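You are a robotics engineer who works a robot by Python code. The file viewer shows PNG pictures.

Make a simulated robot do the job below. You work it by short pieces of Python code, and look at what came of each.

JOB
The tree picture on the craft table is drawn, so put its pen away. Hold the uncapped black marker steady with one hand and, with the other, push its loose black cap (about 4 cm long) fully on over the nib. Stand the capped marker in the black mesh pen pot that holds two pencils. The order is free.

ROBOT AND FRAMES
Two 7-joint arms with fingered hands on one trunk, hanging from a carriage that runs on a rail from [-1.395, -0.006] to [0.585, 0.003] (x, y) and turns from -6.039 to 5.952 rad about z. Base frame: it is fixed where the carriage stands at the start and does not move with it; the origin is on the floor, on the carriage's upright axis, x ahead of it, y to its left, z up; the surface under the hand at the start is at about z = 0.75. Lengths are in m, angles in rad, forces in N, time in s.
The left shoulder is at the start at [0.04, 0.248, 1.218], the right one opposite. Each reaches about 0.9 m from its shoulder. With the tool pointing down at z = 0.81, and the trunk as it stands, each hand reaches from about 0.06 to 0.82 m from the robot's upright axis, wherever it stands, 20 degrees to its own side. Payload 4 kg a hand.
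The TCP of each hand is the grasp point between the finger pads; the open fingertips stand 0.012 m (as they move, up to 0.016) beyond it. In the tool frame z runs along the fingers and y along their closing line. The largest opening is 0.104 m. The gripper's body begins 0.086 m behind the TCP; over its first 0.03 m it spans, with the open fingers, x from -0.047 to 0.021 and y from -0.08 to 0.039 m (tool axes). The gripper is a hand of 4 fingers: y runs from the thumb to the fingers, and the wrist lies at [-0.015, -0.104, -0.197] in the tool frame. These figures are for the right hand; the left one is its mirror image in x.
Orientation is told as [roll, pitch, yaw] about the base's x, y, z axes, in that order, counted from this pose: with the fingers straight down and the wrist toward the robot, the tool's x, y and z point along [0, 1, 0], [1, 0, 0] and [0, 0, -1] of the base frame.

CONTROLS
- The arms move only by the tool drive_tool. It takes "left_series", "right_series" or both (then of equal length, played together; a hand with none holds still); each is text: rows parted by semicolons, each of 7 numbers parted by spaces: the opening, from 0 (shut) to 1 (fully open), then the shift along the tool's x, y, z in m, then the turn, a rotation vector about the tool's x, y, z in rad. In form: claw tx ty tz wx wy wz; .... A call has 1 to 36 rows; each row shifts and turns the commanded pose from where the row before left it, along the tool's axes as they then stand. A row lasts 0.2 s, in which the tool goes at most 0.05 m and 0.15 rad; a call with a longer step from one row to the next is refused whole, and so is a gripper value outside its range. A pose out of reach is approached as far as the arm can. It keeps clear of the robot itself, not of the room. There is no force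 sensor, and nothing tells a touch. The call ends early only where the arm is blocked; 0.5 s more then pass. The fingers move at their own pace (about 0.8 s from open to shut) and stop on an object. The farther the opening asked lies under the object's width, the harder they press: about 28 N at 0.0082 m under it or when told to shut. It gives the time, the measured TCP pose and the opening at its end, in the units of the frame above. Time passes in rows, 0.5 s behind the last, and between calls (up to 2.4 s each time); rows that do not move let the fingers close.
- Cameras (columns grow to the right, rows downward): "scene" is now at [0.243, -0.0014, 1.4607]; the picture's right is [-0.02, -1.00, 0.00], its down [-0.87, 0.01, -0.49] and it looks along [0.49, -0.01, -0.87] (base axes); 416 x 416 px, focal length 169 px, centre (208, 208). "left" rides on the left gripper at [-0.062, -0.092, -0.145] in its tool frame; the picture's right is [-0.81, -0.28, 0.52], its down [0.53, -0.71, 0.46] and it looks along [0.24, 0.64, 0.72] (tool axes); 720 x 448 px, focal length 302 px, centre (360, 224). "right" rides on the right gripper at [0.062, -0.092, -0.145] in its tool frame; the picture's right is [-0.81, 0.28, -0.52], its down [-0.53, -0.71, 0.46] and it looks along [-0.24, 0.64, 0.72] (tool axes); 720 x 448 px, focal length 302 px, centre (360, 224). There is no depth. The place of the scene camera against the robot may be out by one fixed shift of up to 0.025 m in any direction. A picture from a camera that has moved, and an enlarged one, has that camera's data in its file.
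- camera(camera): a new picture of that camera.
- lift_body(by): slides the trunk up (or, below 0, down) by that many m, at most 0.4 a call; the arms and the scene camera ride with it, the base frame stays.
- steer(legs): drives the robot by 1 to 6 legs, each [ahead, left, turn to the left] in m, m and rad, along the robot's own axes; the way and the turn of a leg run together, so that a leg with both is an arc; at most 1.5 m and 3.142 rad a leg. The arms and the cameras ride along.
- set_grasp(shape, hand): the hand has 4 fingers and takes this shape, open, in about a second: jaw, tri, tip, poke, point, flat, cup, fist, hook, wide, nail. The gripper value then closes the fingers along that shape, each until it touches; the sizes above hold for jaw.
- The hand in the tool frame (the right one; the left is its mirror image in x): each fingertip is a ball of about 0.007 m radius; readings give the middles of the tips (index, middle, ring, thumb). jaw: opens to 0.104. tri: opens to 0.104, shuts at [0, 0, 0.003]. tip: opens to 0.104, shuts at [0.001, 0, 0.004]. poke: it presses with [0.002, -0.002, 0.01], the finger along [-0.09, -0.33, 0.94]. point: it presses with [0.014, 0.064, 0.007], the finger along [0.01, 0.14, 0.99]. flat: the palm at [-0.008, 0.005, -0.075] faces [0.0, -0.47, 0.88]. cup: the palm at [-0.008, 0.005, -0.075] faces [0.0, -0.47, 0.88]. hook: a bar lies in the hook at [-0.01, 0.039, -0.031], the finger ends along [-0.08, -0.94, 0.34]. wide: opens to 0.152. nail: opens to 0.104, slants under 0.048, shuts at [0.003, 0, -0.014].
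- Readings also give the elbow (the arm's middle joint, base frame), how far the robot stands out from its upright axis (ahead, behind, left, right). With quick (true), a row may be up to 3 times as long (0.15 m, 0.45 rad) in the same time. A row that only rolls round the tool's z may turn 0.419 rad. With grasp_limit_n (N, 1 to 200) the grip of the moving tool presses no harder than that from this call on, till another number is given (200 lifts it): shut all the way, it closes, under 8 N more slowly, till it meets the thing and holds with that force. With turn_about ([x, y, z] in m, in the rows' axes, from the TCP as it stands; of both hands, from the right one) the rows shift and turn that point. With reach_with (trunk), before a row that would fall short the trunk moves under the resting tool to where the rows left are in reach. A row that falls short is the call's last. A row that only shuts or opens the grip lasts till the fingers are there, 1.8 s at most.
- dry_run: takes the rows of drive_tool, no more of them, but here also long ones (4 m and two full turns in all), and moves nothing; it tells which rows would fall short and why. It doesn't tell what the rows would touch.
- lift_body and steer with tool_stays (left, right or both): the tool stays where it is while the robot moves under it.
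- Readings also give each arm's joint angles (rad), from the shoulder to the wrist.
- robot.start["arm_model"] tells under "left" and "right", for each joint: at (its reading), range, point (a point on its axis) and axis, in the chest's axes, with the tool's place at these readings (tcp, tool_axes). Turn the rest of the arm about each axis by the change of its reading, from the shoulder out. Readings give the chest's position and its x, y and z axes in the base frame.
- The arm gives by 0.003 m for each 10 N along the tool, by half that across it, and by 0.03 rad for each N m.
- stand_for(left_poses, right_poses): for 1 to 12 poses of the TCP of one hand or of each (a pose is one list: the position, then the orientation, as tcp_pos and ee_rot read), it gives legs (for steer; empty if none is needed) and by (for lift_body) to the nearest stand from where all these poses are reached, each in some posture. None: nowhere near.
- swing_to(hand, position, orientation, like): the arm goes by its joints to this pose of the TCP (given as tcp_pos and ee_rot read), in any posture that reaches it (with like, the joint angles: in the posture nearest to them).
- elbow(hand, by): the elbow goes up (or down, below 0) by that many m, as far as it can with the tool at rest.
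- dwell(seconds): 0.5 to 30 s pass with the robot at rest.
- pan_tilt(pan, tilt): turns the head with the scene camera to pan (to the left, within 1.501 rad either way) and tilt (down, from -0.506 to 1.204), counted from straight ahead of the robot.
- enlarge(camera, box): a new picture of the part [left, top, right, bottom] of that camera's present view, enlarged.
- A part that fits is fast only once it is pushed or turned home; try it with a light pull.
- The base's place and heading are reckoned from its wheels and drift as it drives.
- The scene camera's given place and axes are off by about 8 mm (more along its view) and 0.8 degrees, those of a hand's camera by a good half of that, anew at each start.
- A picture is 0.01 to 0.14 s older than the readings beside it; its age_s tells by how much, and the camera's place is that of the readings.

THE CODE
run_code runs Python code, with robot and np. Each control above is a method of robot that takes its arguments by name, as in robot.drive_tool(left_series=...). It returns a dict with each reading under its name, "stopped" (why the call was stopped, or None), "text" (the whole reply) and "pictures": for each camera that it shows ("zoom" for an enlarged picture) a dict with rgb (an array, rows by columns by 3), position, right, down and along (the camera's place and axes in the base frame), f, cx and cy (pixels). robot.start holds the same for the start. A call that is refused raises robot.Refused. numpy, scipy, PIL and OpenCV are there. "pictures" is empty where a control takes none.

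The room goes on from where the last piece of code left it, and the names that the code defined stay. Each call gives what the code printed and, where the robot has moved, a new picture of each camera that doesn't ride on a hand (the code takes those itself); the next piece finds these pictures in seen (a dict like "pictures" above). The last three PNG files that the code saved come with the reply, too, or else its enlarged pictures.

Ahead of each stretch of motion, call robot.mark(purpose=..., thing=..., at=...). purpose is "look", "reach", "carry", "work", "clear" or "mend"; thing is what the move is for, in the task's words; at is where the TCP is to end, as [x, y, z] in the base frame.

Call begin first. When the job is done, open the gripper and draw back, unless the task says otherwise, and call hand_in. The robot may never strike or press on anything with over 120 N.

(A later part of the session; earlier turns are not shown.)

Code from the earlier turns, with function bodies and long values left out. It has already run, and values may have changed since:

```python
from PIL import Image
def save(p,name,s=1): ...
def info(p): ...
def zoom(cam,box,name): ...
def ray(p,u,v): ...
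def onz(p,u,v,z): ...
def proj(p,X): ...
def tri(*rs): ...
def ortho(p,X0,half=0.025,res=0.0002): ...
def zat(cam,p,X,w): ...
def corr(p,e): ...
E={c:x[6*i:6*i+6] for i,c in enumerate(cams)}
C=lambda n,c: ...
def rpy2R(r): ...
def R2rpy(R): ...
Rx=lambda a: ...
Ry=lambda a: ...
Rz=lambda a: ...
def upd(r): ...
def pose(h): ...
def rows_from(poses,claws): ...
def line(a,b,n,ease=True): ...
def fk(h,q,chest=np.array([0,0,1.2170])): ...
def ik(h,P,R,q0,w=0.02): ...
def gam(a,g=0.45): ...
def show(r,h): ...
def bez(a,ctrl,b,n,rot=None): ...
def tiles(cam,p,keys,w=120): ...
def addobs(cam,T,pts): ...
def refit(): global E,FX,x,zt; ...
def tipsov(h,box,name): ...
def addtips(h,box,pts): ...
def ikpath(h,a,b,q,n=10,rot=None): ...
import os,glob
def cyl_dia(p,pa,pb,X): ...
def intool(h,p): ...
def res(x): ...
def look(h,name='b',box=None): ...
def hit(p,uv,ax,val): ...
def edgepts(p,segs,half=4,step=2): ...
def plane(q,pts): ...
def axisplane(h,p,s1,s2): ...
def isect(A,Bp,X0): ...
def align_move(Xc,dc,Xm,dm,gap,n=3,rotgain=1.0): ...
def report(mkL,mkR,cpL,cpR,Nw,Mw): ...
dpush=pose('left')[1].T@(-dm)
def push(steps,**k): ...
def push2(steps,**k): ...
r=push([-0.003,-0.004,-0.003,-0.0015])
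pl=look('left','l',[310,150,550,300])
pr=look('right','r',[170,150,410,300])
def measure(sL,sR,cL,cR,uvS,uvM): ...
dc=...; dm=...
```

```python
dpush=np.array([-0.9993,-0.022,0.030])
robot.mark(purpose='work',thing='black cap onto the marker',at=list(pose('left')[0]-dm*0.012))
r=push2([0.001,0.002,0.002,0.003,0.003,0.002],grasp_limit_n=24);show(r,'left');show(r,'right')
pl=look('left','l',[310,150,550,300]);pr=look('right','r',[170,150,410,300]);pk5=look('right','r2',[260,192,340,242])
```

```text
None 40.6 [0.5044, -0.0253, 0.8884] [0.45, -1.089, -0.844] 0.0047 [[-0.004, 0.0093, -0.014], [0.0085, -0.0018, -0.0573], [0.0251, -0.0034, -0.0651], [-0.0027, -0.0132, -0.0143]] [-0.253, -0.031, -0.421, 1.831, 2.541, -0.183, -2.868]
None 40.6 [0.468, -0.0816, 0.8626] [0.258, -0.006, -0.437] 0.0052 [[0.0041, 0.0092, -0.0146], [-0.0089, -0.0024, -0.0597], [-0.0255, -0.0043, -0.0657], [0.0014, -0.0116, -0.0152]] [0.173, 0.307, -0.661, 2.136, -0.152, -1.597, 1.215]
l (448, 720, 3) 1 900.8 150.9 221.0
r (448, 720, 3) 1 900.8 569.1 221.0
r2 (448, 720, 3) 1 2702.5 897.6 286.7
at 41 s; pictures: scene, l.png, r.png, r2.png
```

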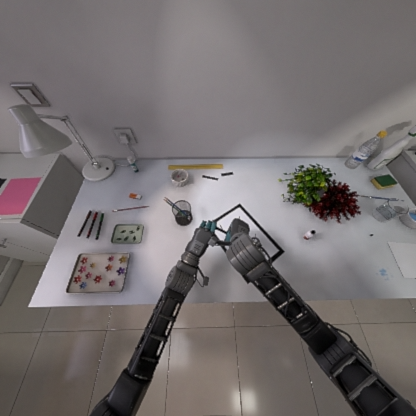

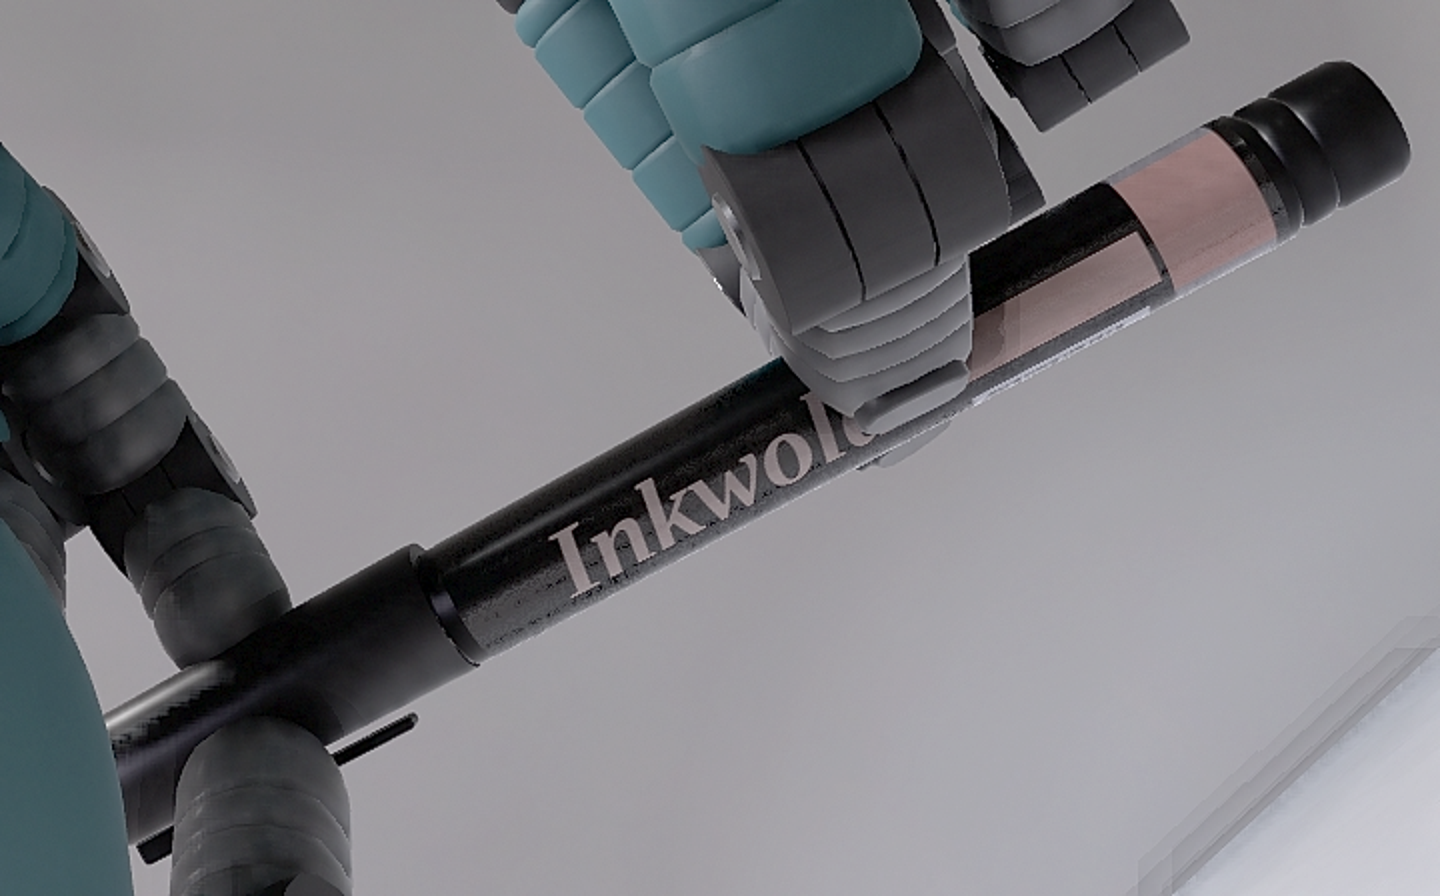

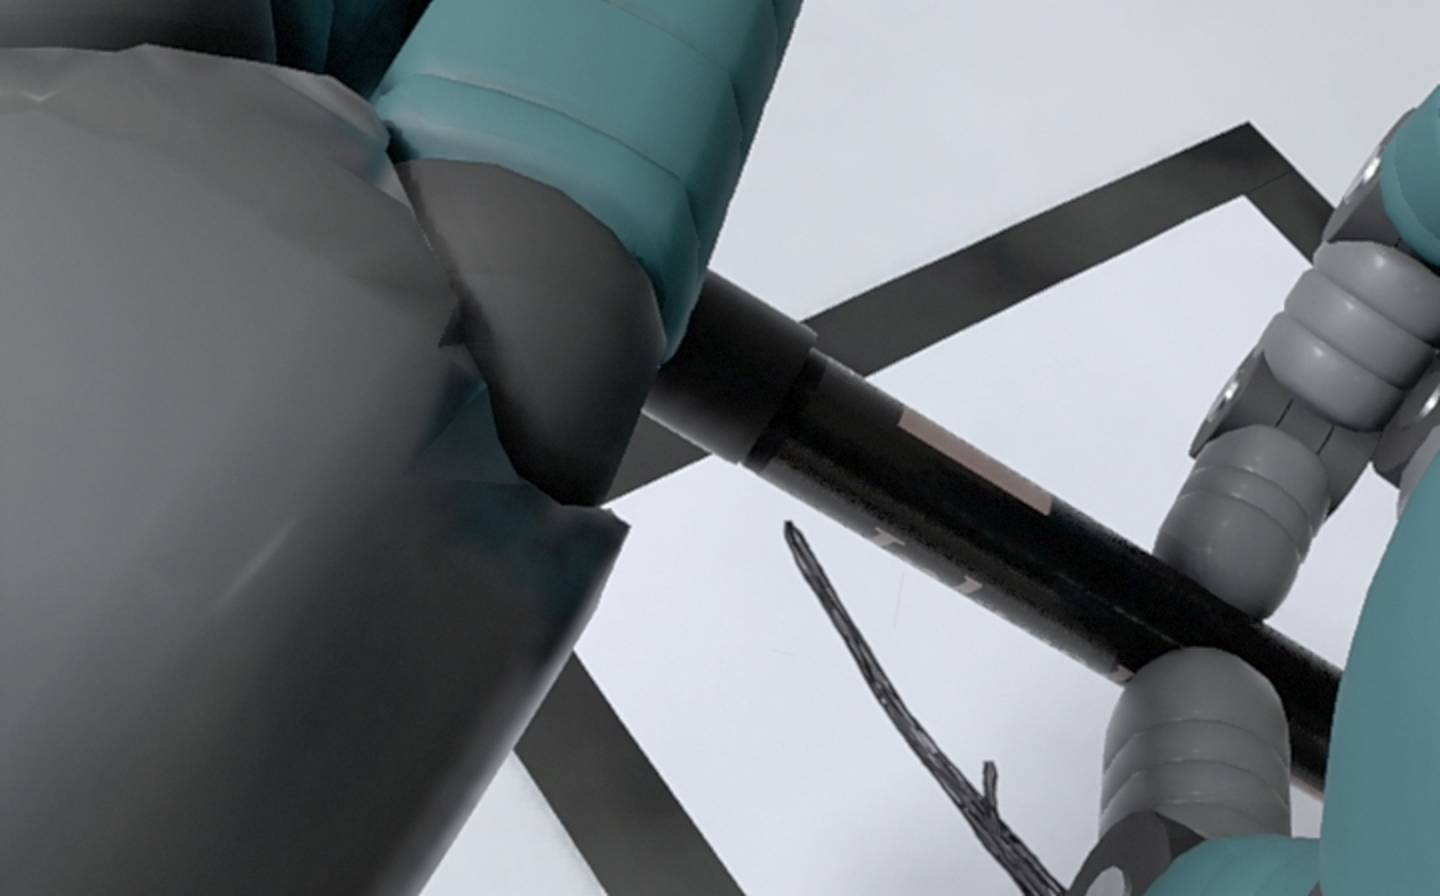

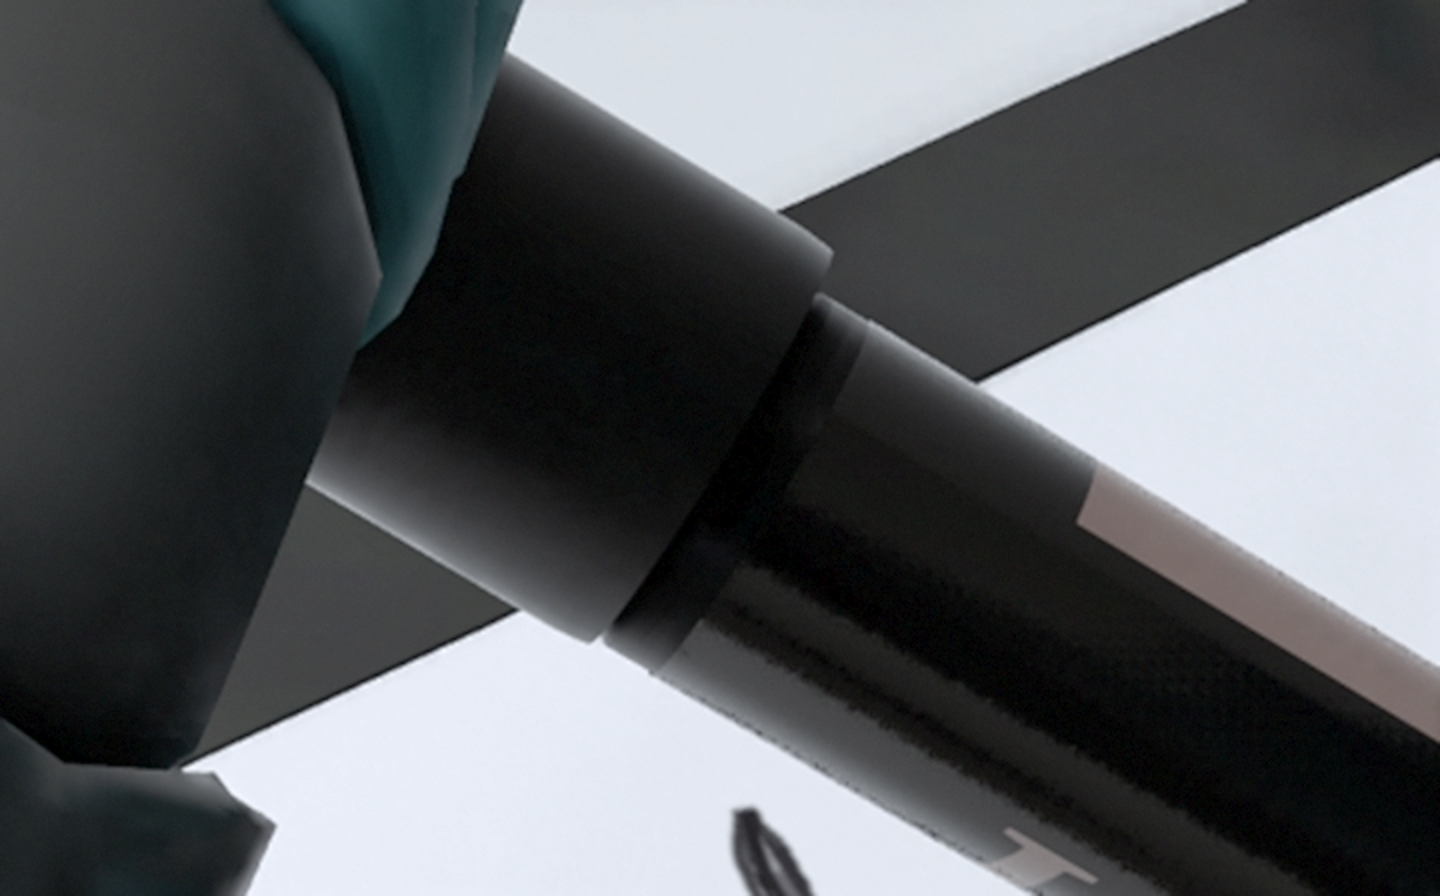

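```python
robot.mark(purpose='work',thing='black cap, light pull to test it',at=list(pose('left')[0]+dm*0.006))
r=push([-0.003,-0.003,-0.002]);show(r,'left');show(r,'right')
pl=look('left','l',[310,150,550,300]);pr=look('right','r',[170,150,410,300]);pk6=look('right','r2',[260,192,340,242])
```

```text
None 41.7 [0.5058, -0.0195, 0.8896] [0.451, -1.091, -0.847] 0.0048 [[-0.0035, 0.0081, -0.0136], [0.0085, -0.0018, -0.0573], [0.0251, -0.0034, -0.0651], [-0.0025, -0.0136, -0.0145]] [-0.251, -0.03, -0.408, 1.833, 2.477, -0.19, -2.798]
None 41.7 [0.4692, -0.0789, 0.8651] [0.26, -0.007, -0.435] 0.0052 [[0.0042, 0.0083, -0.0144], [-0.0089, -0.0024, -0.0597], [-0.0255, -0.0043, -0.0657], [0.0014, -0.0116, -0.0152]] [0.176, 0.302, -0.667, 2.133, -0.154, -1.597, 1.215]
l (448, 720, 3) 1 900.8 150.9 221.0
r (448, 720, 3) 1 900.8 569.1 221.0
r2 (448, 720, 3) 1 2702.5 897.6 286.7
at 42 s; pictures: scene, l.png, r.png, r2.png
```

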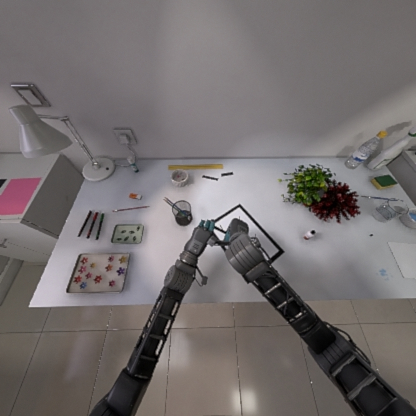

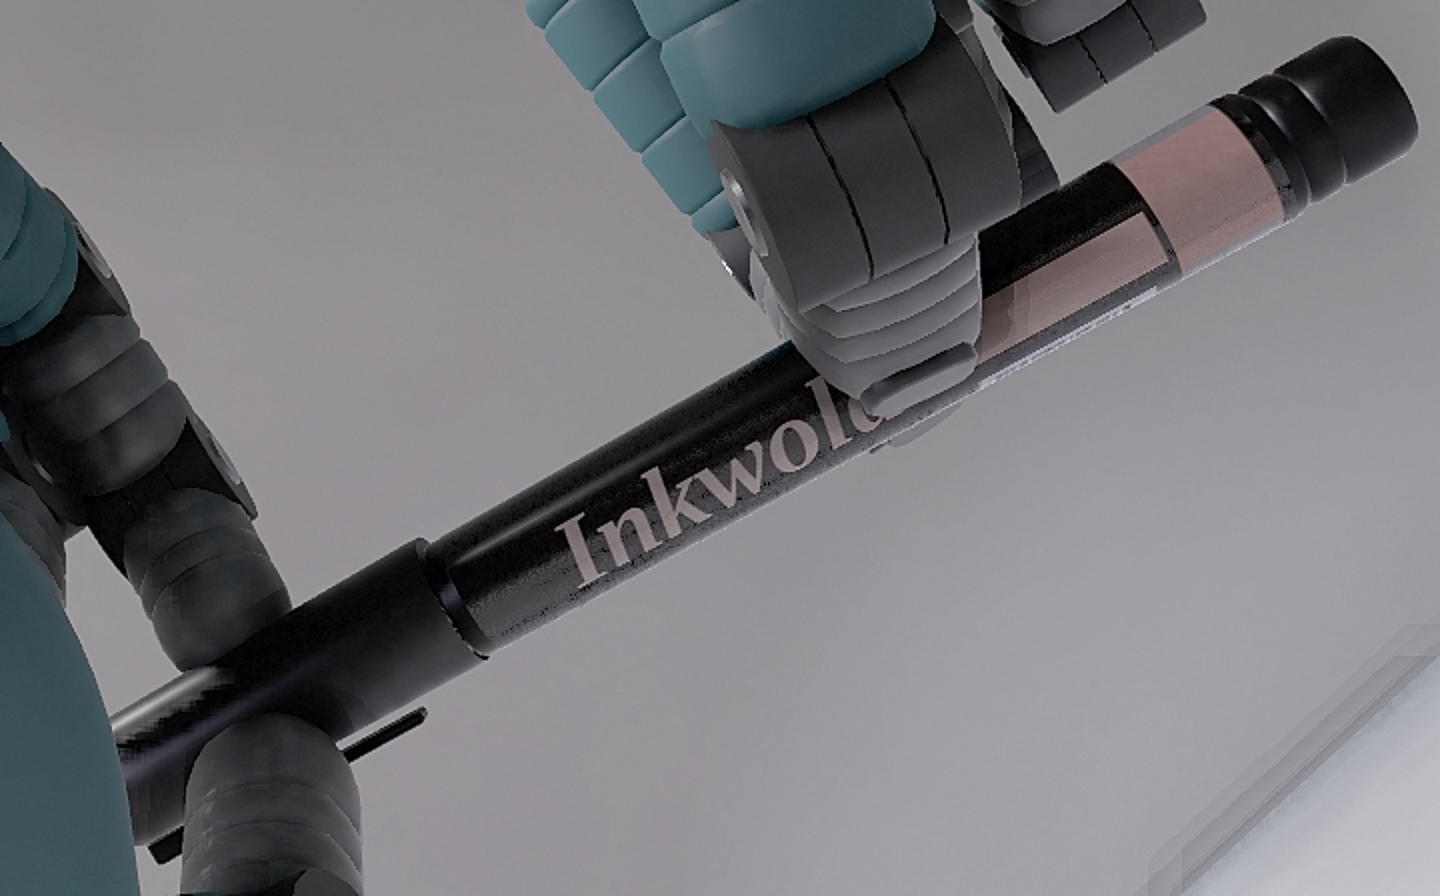

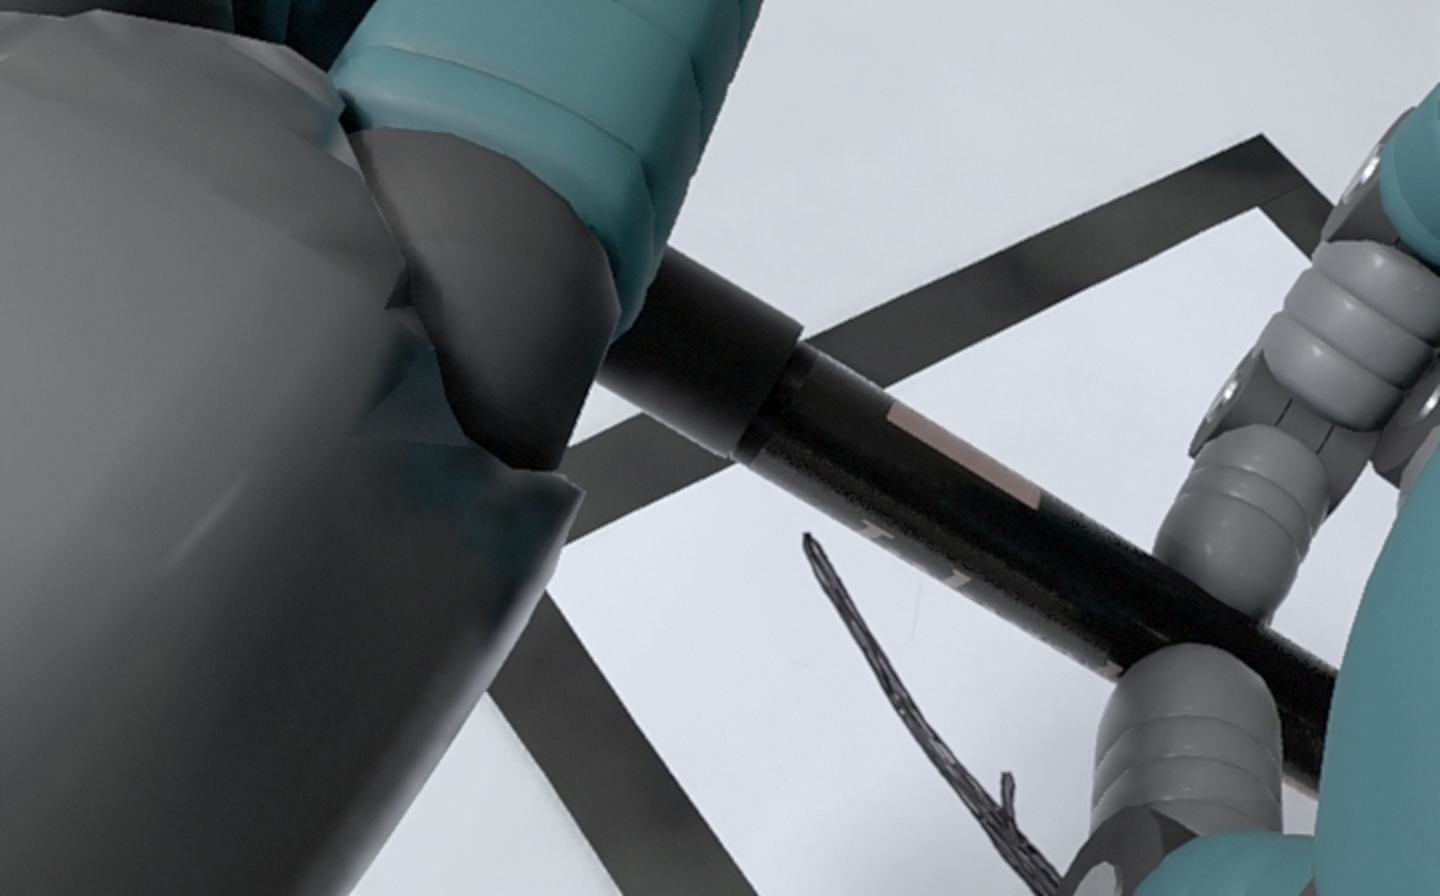

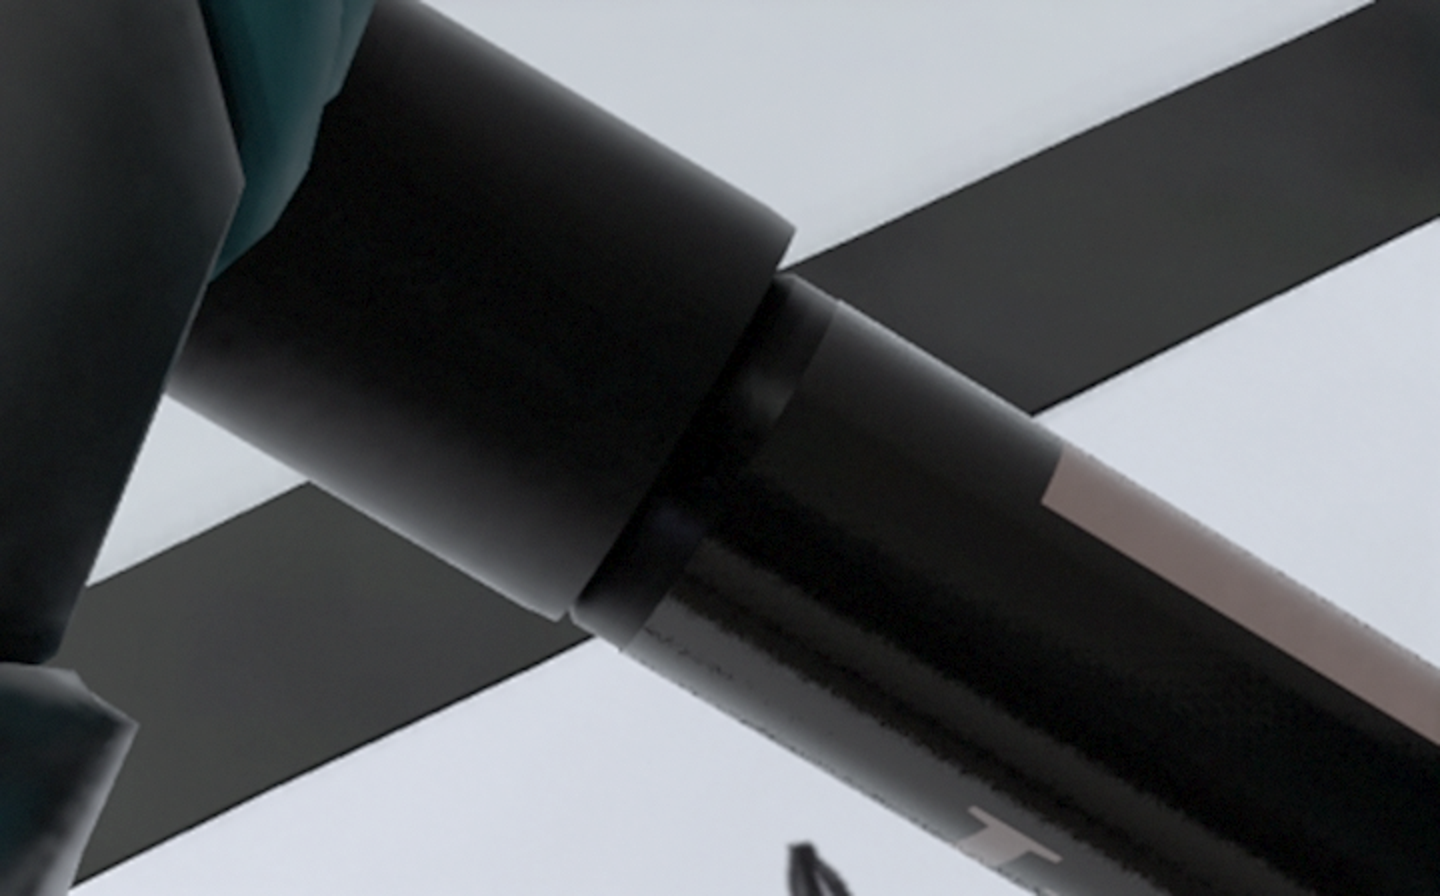

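```python
r=push([-0.002]);show(r,'left');show(r,'right')
pl=look('left','l',[310,150,550,300]);pr=look('right','r',[170,150,410,300]);pk7=look('right','r2',[260,192,340,242])
```

```text
None 42.2 [0.5064, -0.0178, 0.8895] [0.449, -1.09, -0.845] 0.0046 [[-0.0035, 0.0081, -0.0136], [0.0085, -0.0018, -0.0573], [0.0251, -0.0034, -0.0651], [-0.0025, -0.0136, -0.0145]] [-0.25, -0.024, -0.407, 1.836, 2.478, -0.185, -2.791]
None 42.2 [0.4692, -0.0785, 0.8649] [0.26, -0.007, -0.435] 0.0052 [[0.0042, 0.0083, -0.0144], [-0.0089, -0.0024, -0.0597], [-0.0255, -0.0043, -0.0657], [0.0014, -0.0116, -0.0152]] [0.176, 0.302, -0.667, 2.133, -0.154, -1.597, 1.215]
l (448, 720, 3) 1 900.8 150.9 221.0
r (448, 720, 3) 1 900.8 569.1 221.0
r2 (448, 720, 3) 1 2702.5 897.6 286.7
at 42 s; pictures: scene, l.png, r.png, r2.png
```

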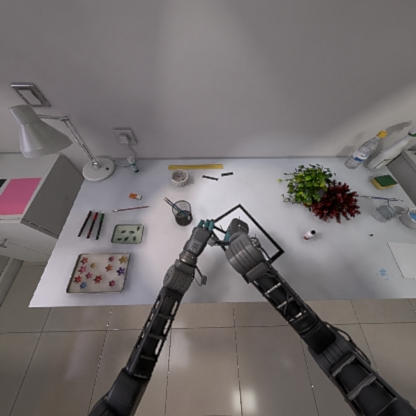

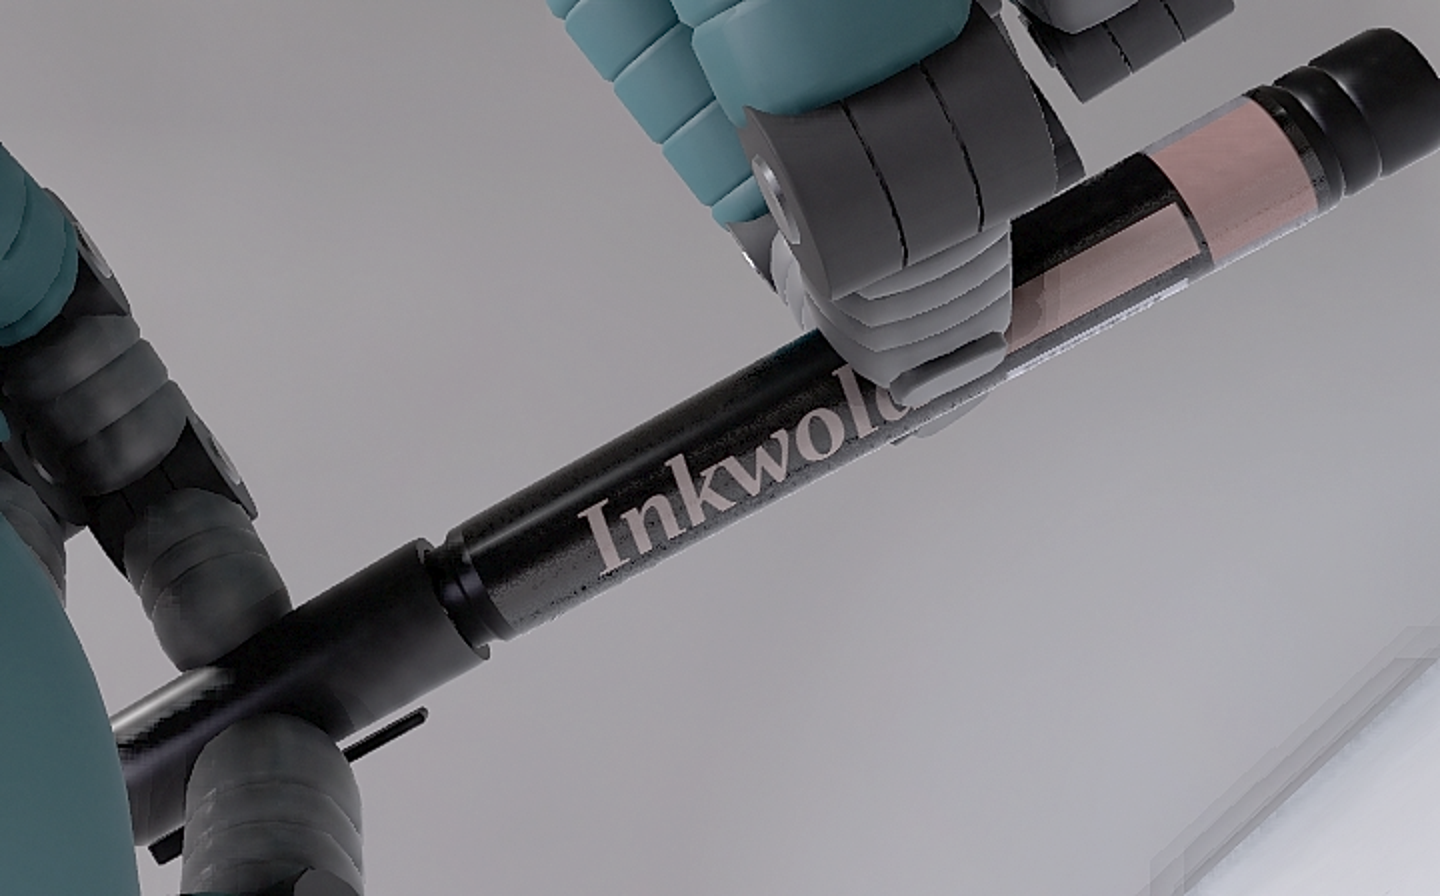

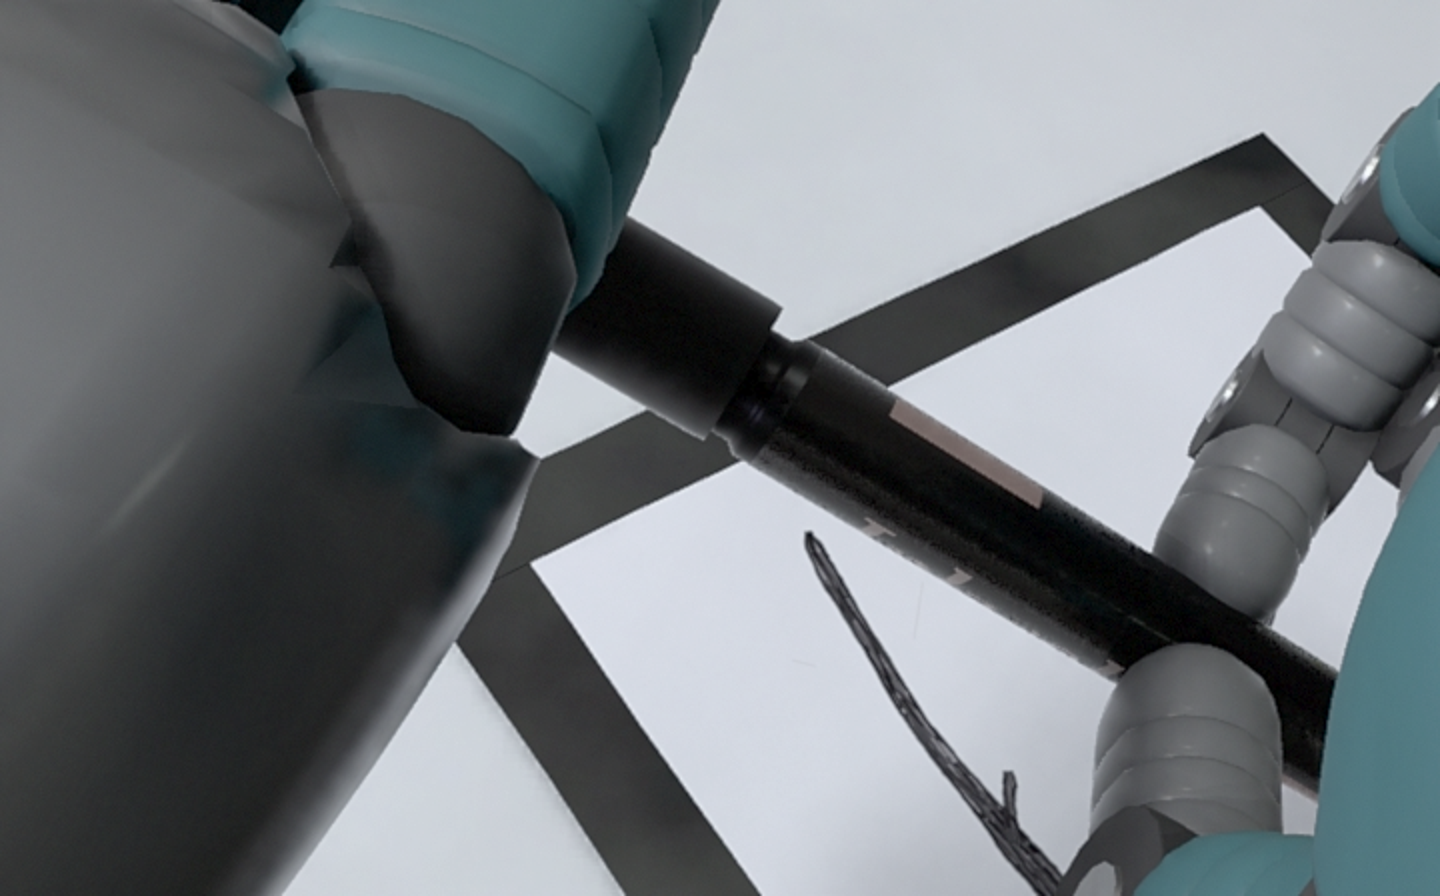

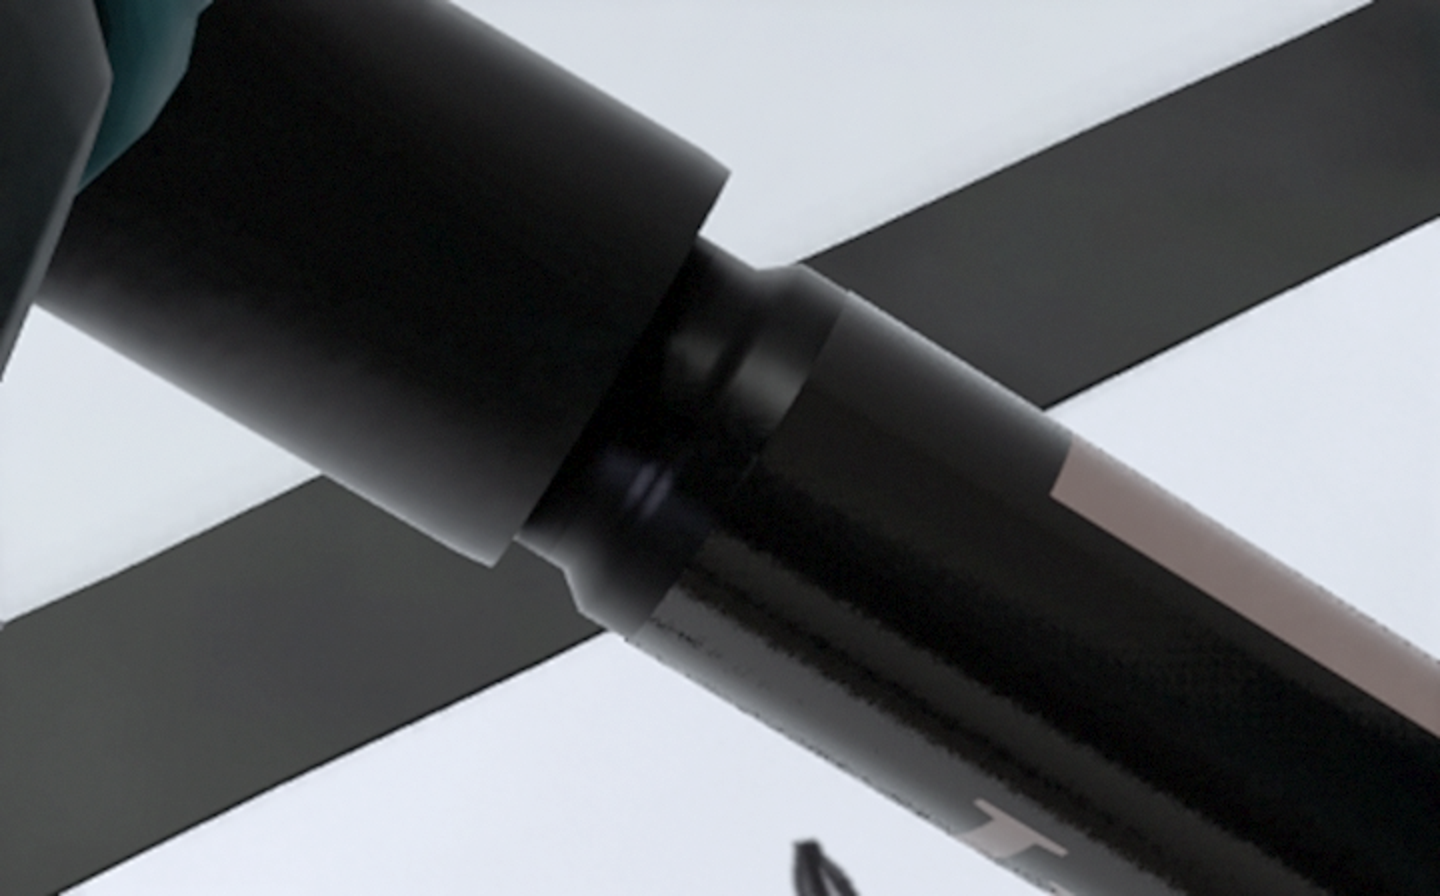

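```python
Xm,dm,Xc,dc=measure(([((475,522),(800,338))],[((535,628),(870,453))]),([((905,393),(1140,543))],[((780,471),(1100,667))]),
  ([((408,542),(297,605))],[((478,664),(358,730))]),([((636,222),(772,302))],[((562,353),(655,408))]),((475,585),(770,397)),((453,598),(742,373)))
print(pose('left')[1].T@dm,pose('left')[1].T@dc,dpush,pose('right')[1].T@dm)
# line between the two pinch points
pL=pose('left')[0]+pose('left')[1]@np.array([-0.003,-0.002,-0.014]);pR=pose('right')[0]+pose('right')[1]@np.array([0.003,-0.002,-0.014])
print((pL-pR)/np.linalg.norm(pL-pR),dm,np.linalg.norm(pL-pR))
```

```text
fit 0.06 94 0.11 87 half angle 0.0351
  fit 0.05 32 0.08 35 half angle 0.0401
  fit 0.08 70 0.08 80 half angle 0.0363
  fit 0.04 40 0.04 25 half angle 0.0424
angle 1.6128343016481306 gap 0.0028378304735710964 off(world) [ 0.0002 -0.0001  0.0002] off(tool) [-0.      0.0003  0.0002] |off| 0.0003032003356431667 tilt(tool) [ 0.0006 -0.0279 -0.0037]
[ 0.9987  0.04   -0.0304] [ 0.9993  0.0121 -0.0341] [-0.9993 -0.022   0.03  ] [ 1.     -0.0027  0.0087]
[0.3694 0.9077 0.199 ] [0.4041 0.8803 0.2487] 0.06920130586923894
at 42 s; pictures: none, as the robot has not moved
```

```python
dpush=np.array([-0.9993,-0.026,0.028])
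robot.mark(purpose='work',thing='black cap onto the marker',at=list(pose('left')[0]-dm*0.01))
st=[dpush*0.002+[0,-0.0005,-0.0003]]+[dpush*s for s in(0.003,0.003,0.003,0.002)]
r=upd(robot.drive_tool(left_series='; '.join('0 %.5f %.5f %.5f 0 0 0'%tuple(s) for s in st),right_series='; '.join(['0 0 0 0 0 0 0']*len(st)),grasp_limit_n=28));show(r,'left');show(r,'right')
pl=look('left','l',[310,150,550,300]);pr=look('right','r',[170,150,410,300]);pk8=look('right','r2',[260,192,340,242])
```

```text
None 43.6 [0.5027, -0.0246, 0.8868] [0.45, -1.089, -0.845] 0.0038 [[-0.0035, 0.0081, -0.0136], [0.0085, -0.0018, -0.0573], [0.0251, -0.0034, -0.0651], [-0.0023, -0.0113, -0.0142]] [-0.251, -0.028, -0.426, 1.826, 2.583, -0.185, -2.908]
None 43.6 [0.467, -0.0828, 0.8625] [0.255, -0.004, -0.437] 0.0051 [[0.0042, 0.0083, -0.0144], [-0.0089, -0.0024, -0.0597], [-0.0255, -0.0043, -0.0657], [0.0014, -0.0116, -0.0152]] [0.171, 0.309, -0.661, 2.136, -0.152, -1.593, 1.215]
l (448, 720, 3) 1 900.8 150.9 221.0
r (448, 720, 3) 1 900.8 569.1 221.0
r2 (448, 720, 3) 1 2702.5 897.6 286.7
at 44 s; pictures: scene, l.png, r.png, r2.png
```

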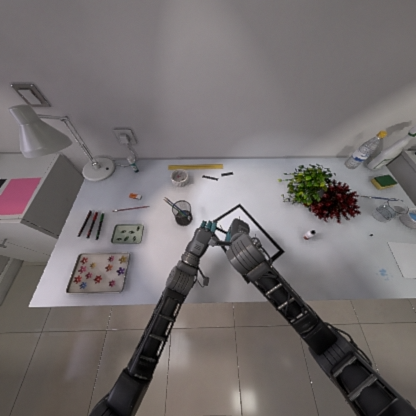

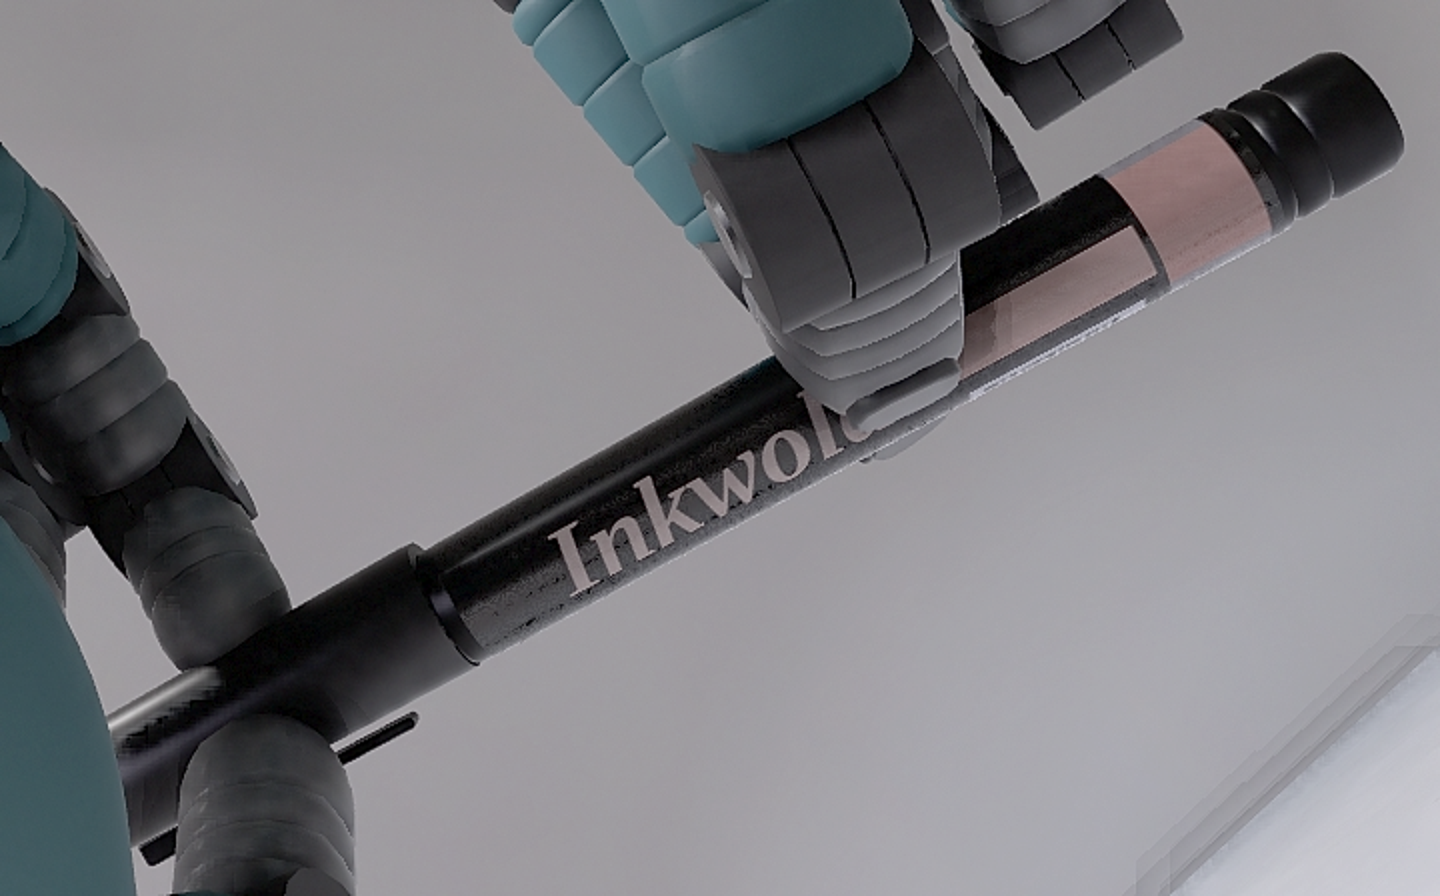

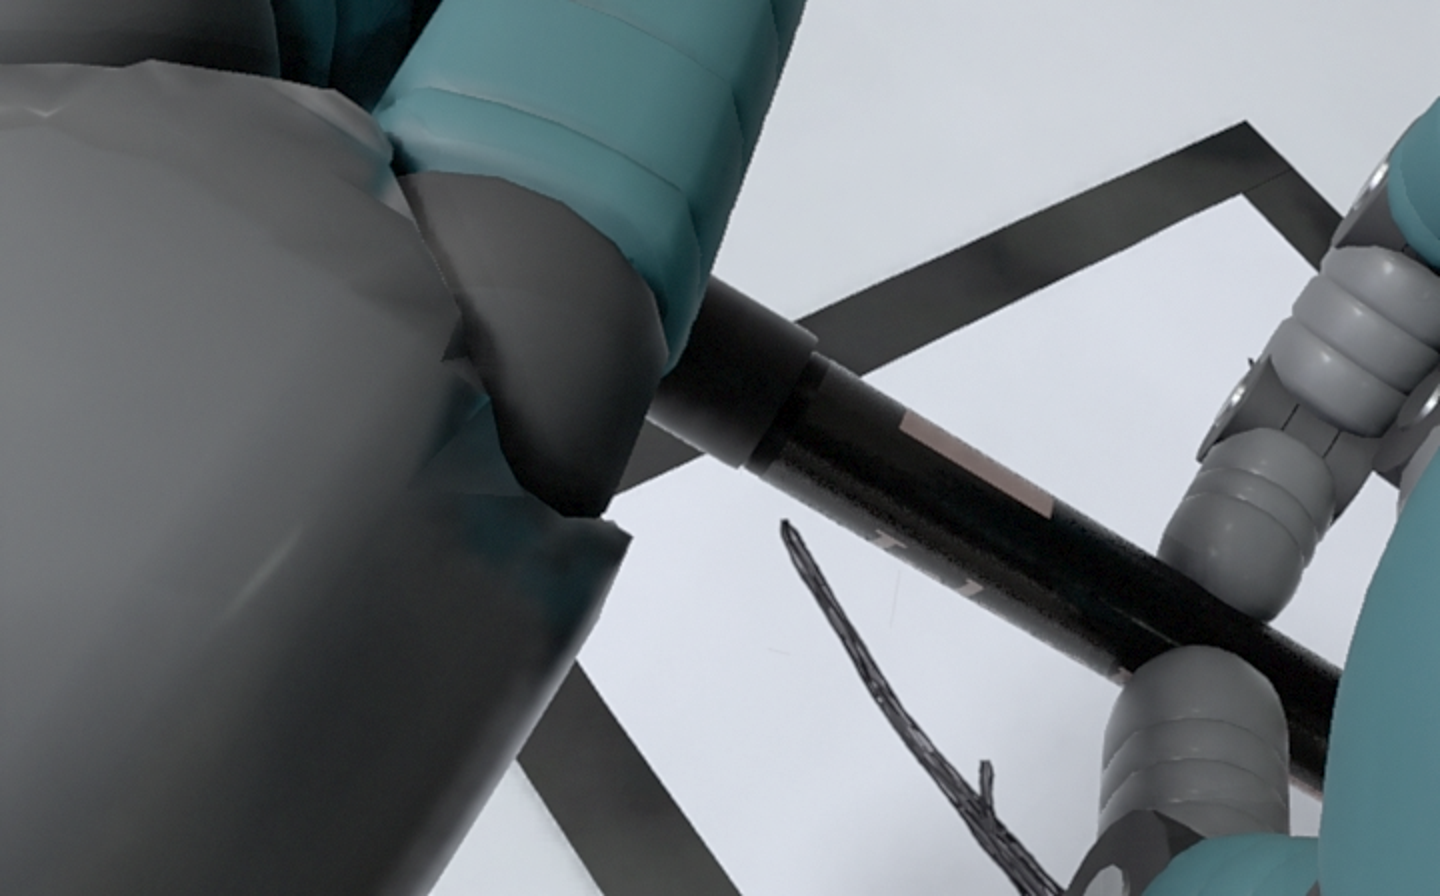

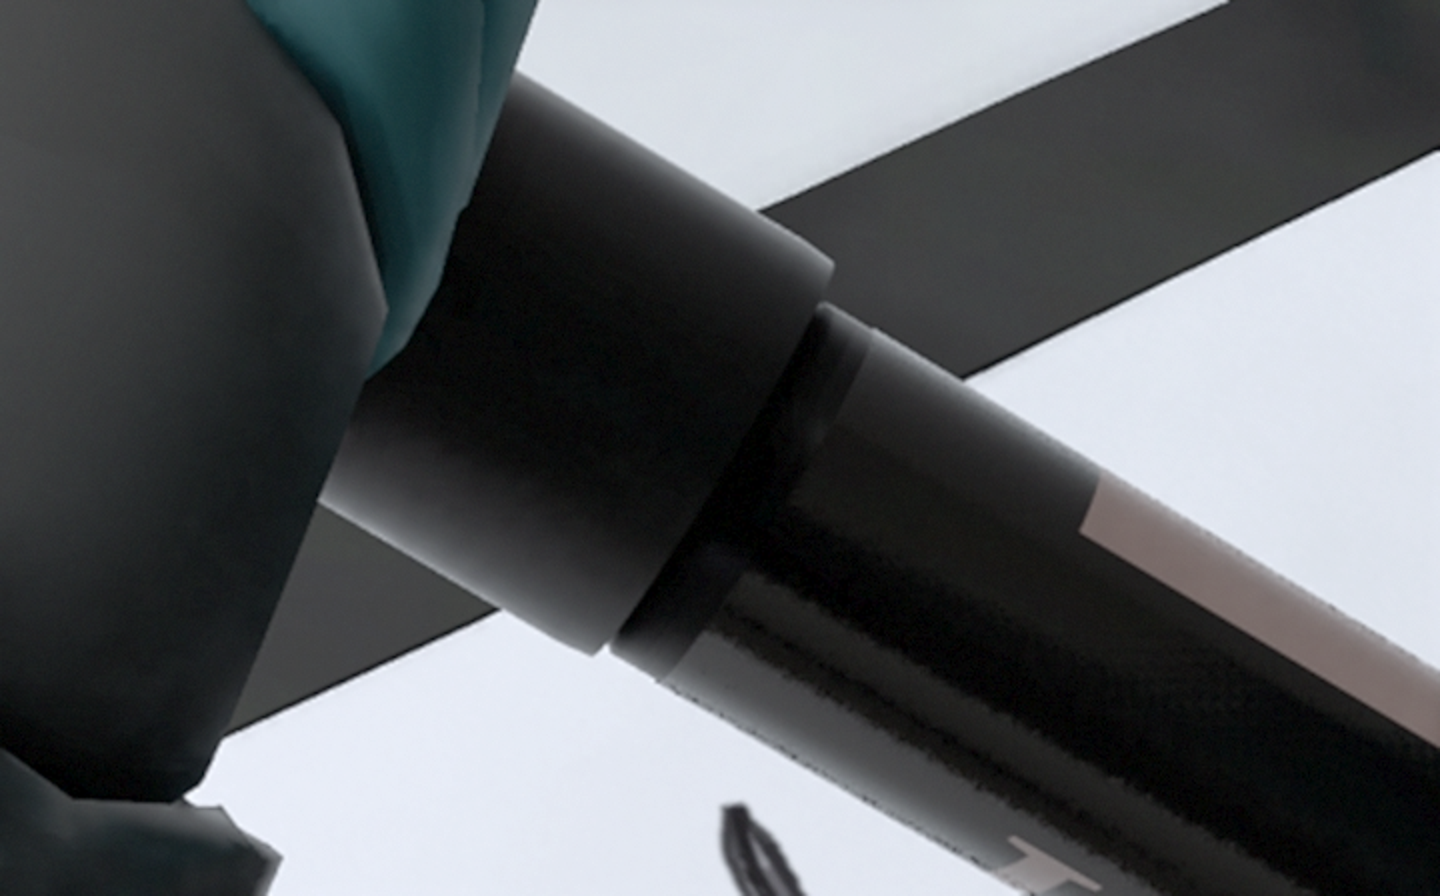

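```python
import json
fs=sorted(glob.glob('pics/*_zoom.json'));L=[]
for f in fs:
    j=json.load(open(f));L.append((f,j))
print(L[-1][1])
def loadp(f,j):
    p={k:(np.array(j[k]) if isinstance(j[k],list) else j[k]) for k in('position','right','down','along','f','cx','cy')}
    p['rgb']=np.array(Image.open(f.replace('.json','.png')).convert('RGB'));return p
seq=[(f,round(j['cx'])) for f,j in L[-30:]];print(seq)
```

```text
{'position': [0.3943, -0.0225, 1.0176], 'right': [-0.1397, -0.945, 0.2956], 'down': [-0.8129, -0.0611, -0.5792], 'along': [0.5653, -0.3211, -0.7598], 'f': 2702.5, 'cx': 897.6, 'cy': 286.7, 'age_s': 0.023}
[('pics/115_zoom.json', 674), ('pics/118_zoom.json', 151), ('pics/119_zoom.json', 569), ('pics/122_zoom.json', 151), ('pics/123_zoom.json', 569), ('pics/125_zoom.json', 2), ('pics/126_zoom.json', 898), ('pics/128_zoom.json', 2), ('pics/129_zoom.json', 898), ('pics/132_zoom.json', 151), ('pics/133_zoom.json', 569), ('pics/134_zoom.json', 898), ('pics/137_zoom.json', 151), ('pics/138_zoom.json', 569), ('pics/139_zoom.json', 898), ('pics/142_zoom.json', 151), ('pics/143_zoom.json', 569), ('pics/144_zoom.json', 898), ('pics/147_zoom.json', 151), ('pics/148_zoom.json', 569), ('pics/149_zoom.json', 898), ('pics/152_zoom.json', 151), ('pics/153_zoom.json', 569), ('pics/154_zoom.json', 898), ('pics/157_zoom.json', 151), ('pics/158_zoom.json', 569), ('pics/159_zoom.json', 898), ('pics/162_zoom.json', 151), ('pics/163_zoom.json', 569), ('pics/164_zoom.json', 898)]
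at 44 s; pictures: none, as the robot has not moved
```

```python
D={f:j for f,j in L}
def ld(n):f='pics/%03d_zoom.json'%n;return loadp(f,D[f])
def fitline(p,seg,half):
    pts=edgepts(p,[seg],half=half,step=2);k=np.ones(len(pts),bool)
    for _ in range(5):
        c=np.polyfit(pts[k,0],pts[k,1],1);e=pts[:,1]-np.polyval(c,pts[:,0]);k=np.abs(e)<max(0.25,2*np.median(np.abs(e)))
    return c
def rel(p,capsegs,mksegs,x0,half):
    q=p;pl_=[]
    for segs in(capsegs,mksegs):
        ns=[]
        for sg in segs:
            c=fitline(p,sg,half);xs=np.array([sg[0][0],sg[1][0]])/2
            r1,r2=[ray(q,x_,np.polyval(c,x_))[1] for x_ in xs];nn=np.cross(r1,r2);nn/=np.linalg.norm(nn);ns.append(nn*np.sign(nn@q['down']))
        nn=ns[0]+ns[1];pl_.append(nn/np.linalg.norm(nn))
    d=ray(q,*x0)[1]
    return (pl_[0]-pl_[1])@d*160,np.degrees(np.cross(pl_[0],pl_[1])@d)
for nm,nl,nr in(('5mm in',118,119),('push4N',122,123),('push2a',132,133),('push9N',137,138),('pull5',142,143),('push20',147,148),('zero',152,153),('pull2',157,158),('push24',162,163)):
    a=rel(ld(nl),[((400,546),(300,602)),((468,667),(360,727))],[((510,499),(760,360)),((570,605),(830,468))],(225,298),8)
    if nm in('5mm in','pull5','pull2'):cs=[((640,228),(720,276)),((570,360),(630,395))]
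    else:cs=[((720,281),(790,323)),((660,419),(715,450))]
    b=rel(ld(nr),cs,[((915,404),(1130,536)),((790,487),(1090,665))],(385,200),8)
    print(nm,'L off mm, tilt deg',np.round(a,2),'R',np.round(b,2))
for nm,nr in(('push4N',126),('pull1',129),('push2a',134),('push9N',139),('push20',149),('zero',154),('pull2',159),('push24',164)):
    p=ld(nr)
    cs=[((530,68),(700,172)),((330,495),(480,578))] if nm not in('pull1','pull2') else [((480,30),(700,165)),((100,345),(470,560))]
    print(nm,np.round(rel(p,cs,[((1120,480),(1400,650)),((680,680),(950,835))],(350,220),12),2))
```

```text
5mm in L off mm, tilt deg [0.13 3.74] R [0.49 0.14]
push4N L off mm, tilt deg [0.24 3.76] R [ 0.38 -0.05]
push2a L off mm, tilt deg [0.25 3.83] R [0.39 0.01]
push9N L off mm, tilt deg [-0.29  4.49] R [ 0.39 -0.07]
pull5 L off mm, tilt deg [0.39 6.55] R [0.75 2.65]
push20 L off mm, tilt deg [0.26 3.67] R [ 0.41 -0.12]
zero L off mm, tilt deg [0.09 3.9 ] R [0.44 0.55]
pull2 L off mm, tilt deg [-0.03  4.48] R [0.57 1.22]
push24 L off mm, tilt deg [0.31 3.27] R [0.28 0.  ]
push4N [ 0.44 -0.11]
pull1 [0.54 1.46]
push2a [ 0.46 -0.01]
push9N [ 0.45 -0.1 ]
push20 [ 0.49 -0.04]
zero [0.49 0.49]
pull2 [0.55 0.98]
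push24 [ 0.34 -0.06]
at 44 s; pictures: none, as the robot has not moved
```

```python
dbrace=np.array([1.0,-0.003,0.009])
def both(sl,sr,**k):
    f=lambda d,ss:'; '.join('0 %.5f %.5f %.5f 0 0 0'%tuple(d*s) for s in ss)
    return upd(robot.drive_tool(left_series=f(dpush,sl),right_series=f(dbrace,sr),**k))
r=both([0.001,0.001,0.001],[0.001,0.001,0.001]);show(r,'left');show(r,'right')
pl=look('left','l',[310,150,550,300]);pr=look('right','r',[170,150,410,300]);pk9=look('right','r2',[260,192,340,242])
```

```text
None 44.4 [0.5028, -0.0277, 0.8884] [0.45, -1.092, -0.843] 0.0032 [[-0.0035, 0.0081, -0.0136], [0.0085, -0.0018, -0.0573], [0.0251, -0.0034, -0.0651], [-0.0012, -0.0117, -0.0147]] [-0.251, -0.035, -0.426, 1.824, 2.58, -0.187, -2.909]
None 44.4 [0.4677, -0.0826, 0.8615] [0.254, -0.006, -0.443] 0.0044 [[0.0042, 0.0083, -0.0144], [-0.0089, -0.0024, -0.0597], [-0.0255, -0.0043, -0.0657], [0.0013, -0.0109, -0.0149]] [0.171, 0.307, -0.661, 2.133, -0.154, -1.595, 1.216]
l (448, 720, 3) 1 900.8 150.9 221.0
r (448, 720, 3) 1 900.8 569.1 221.0
r2 (448, 720, 3) 1 2702.5 897.6 286.7
at 44 s; pictures: scene, l.png, r.png, r2.png
```

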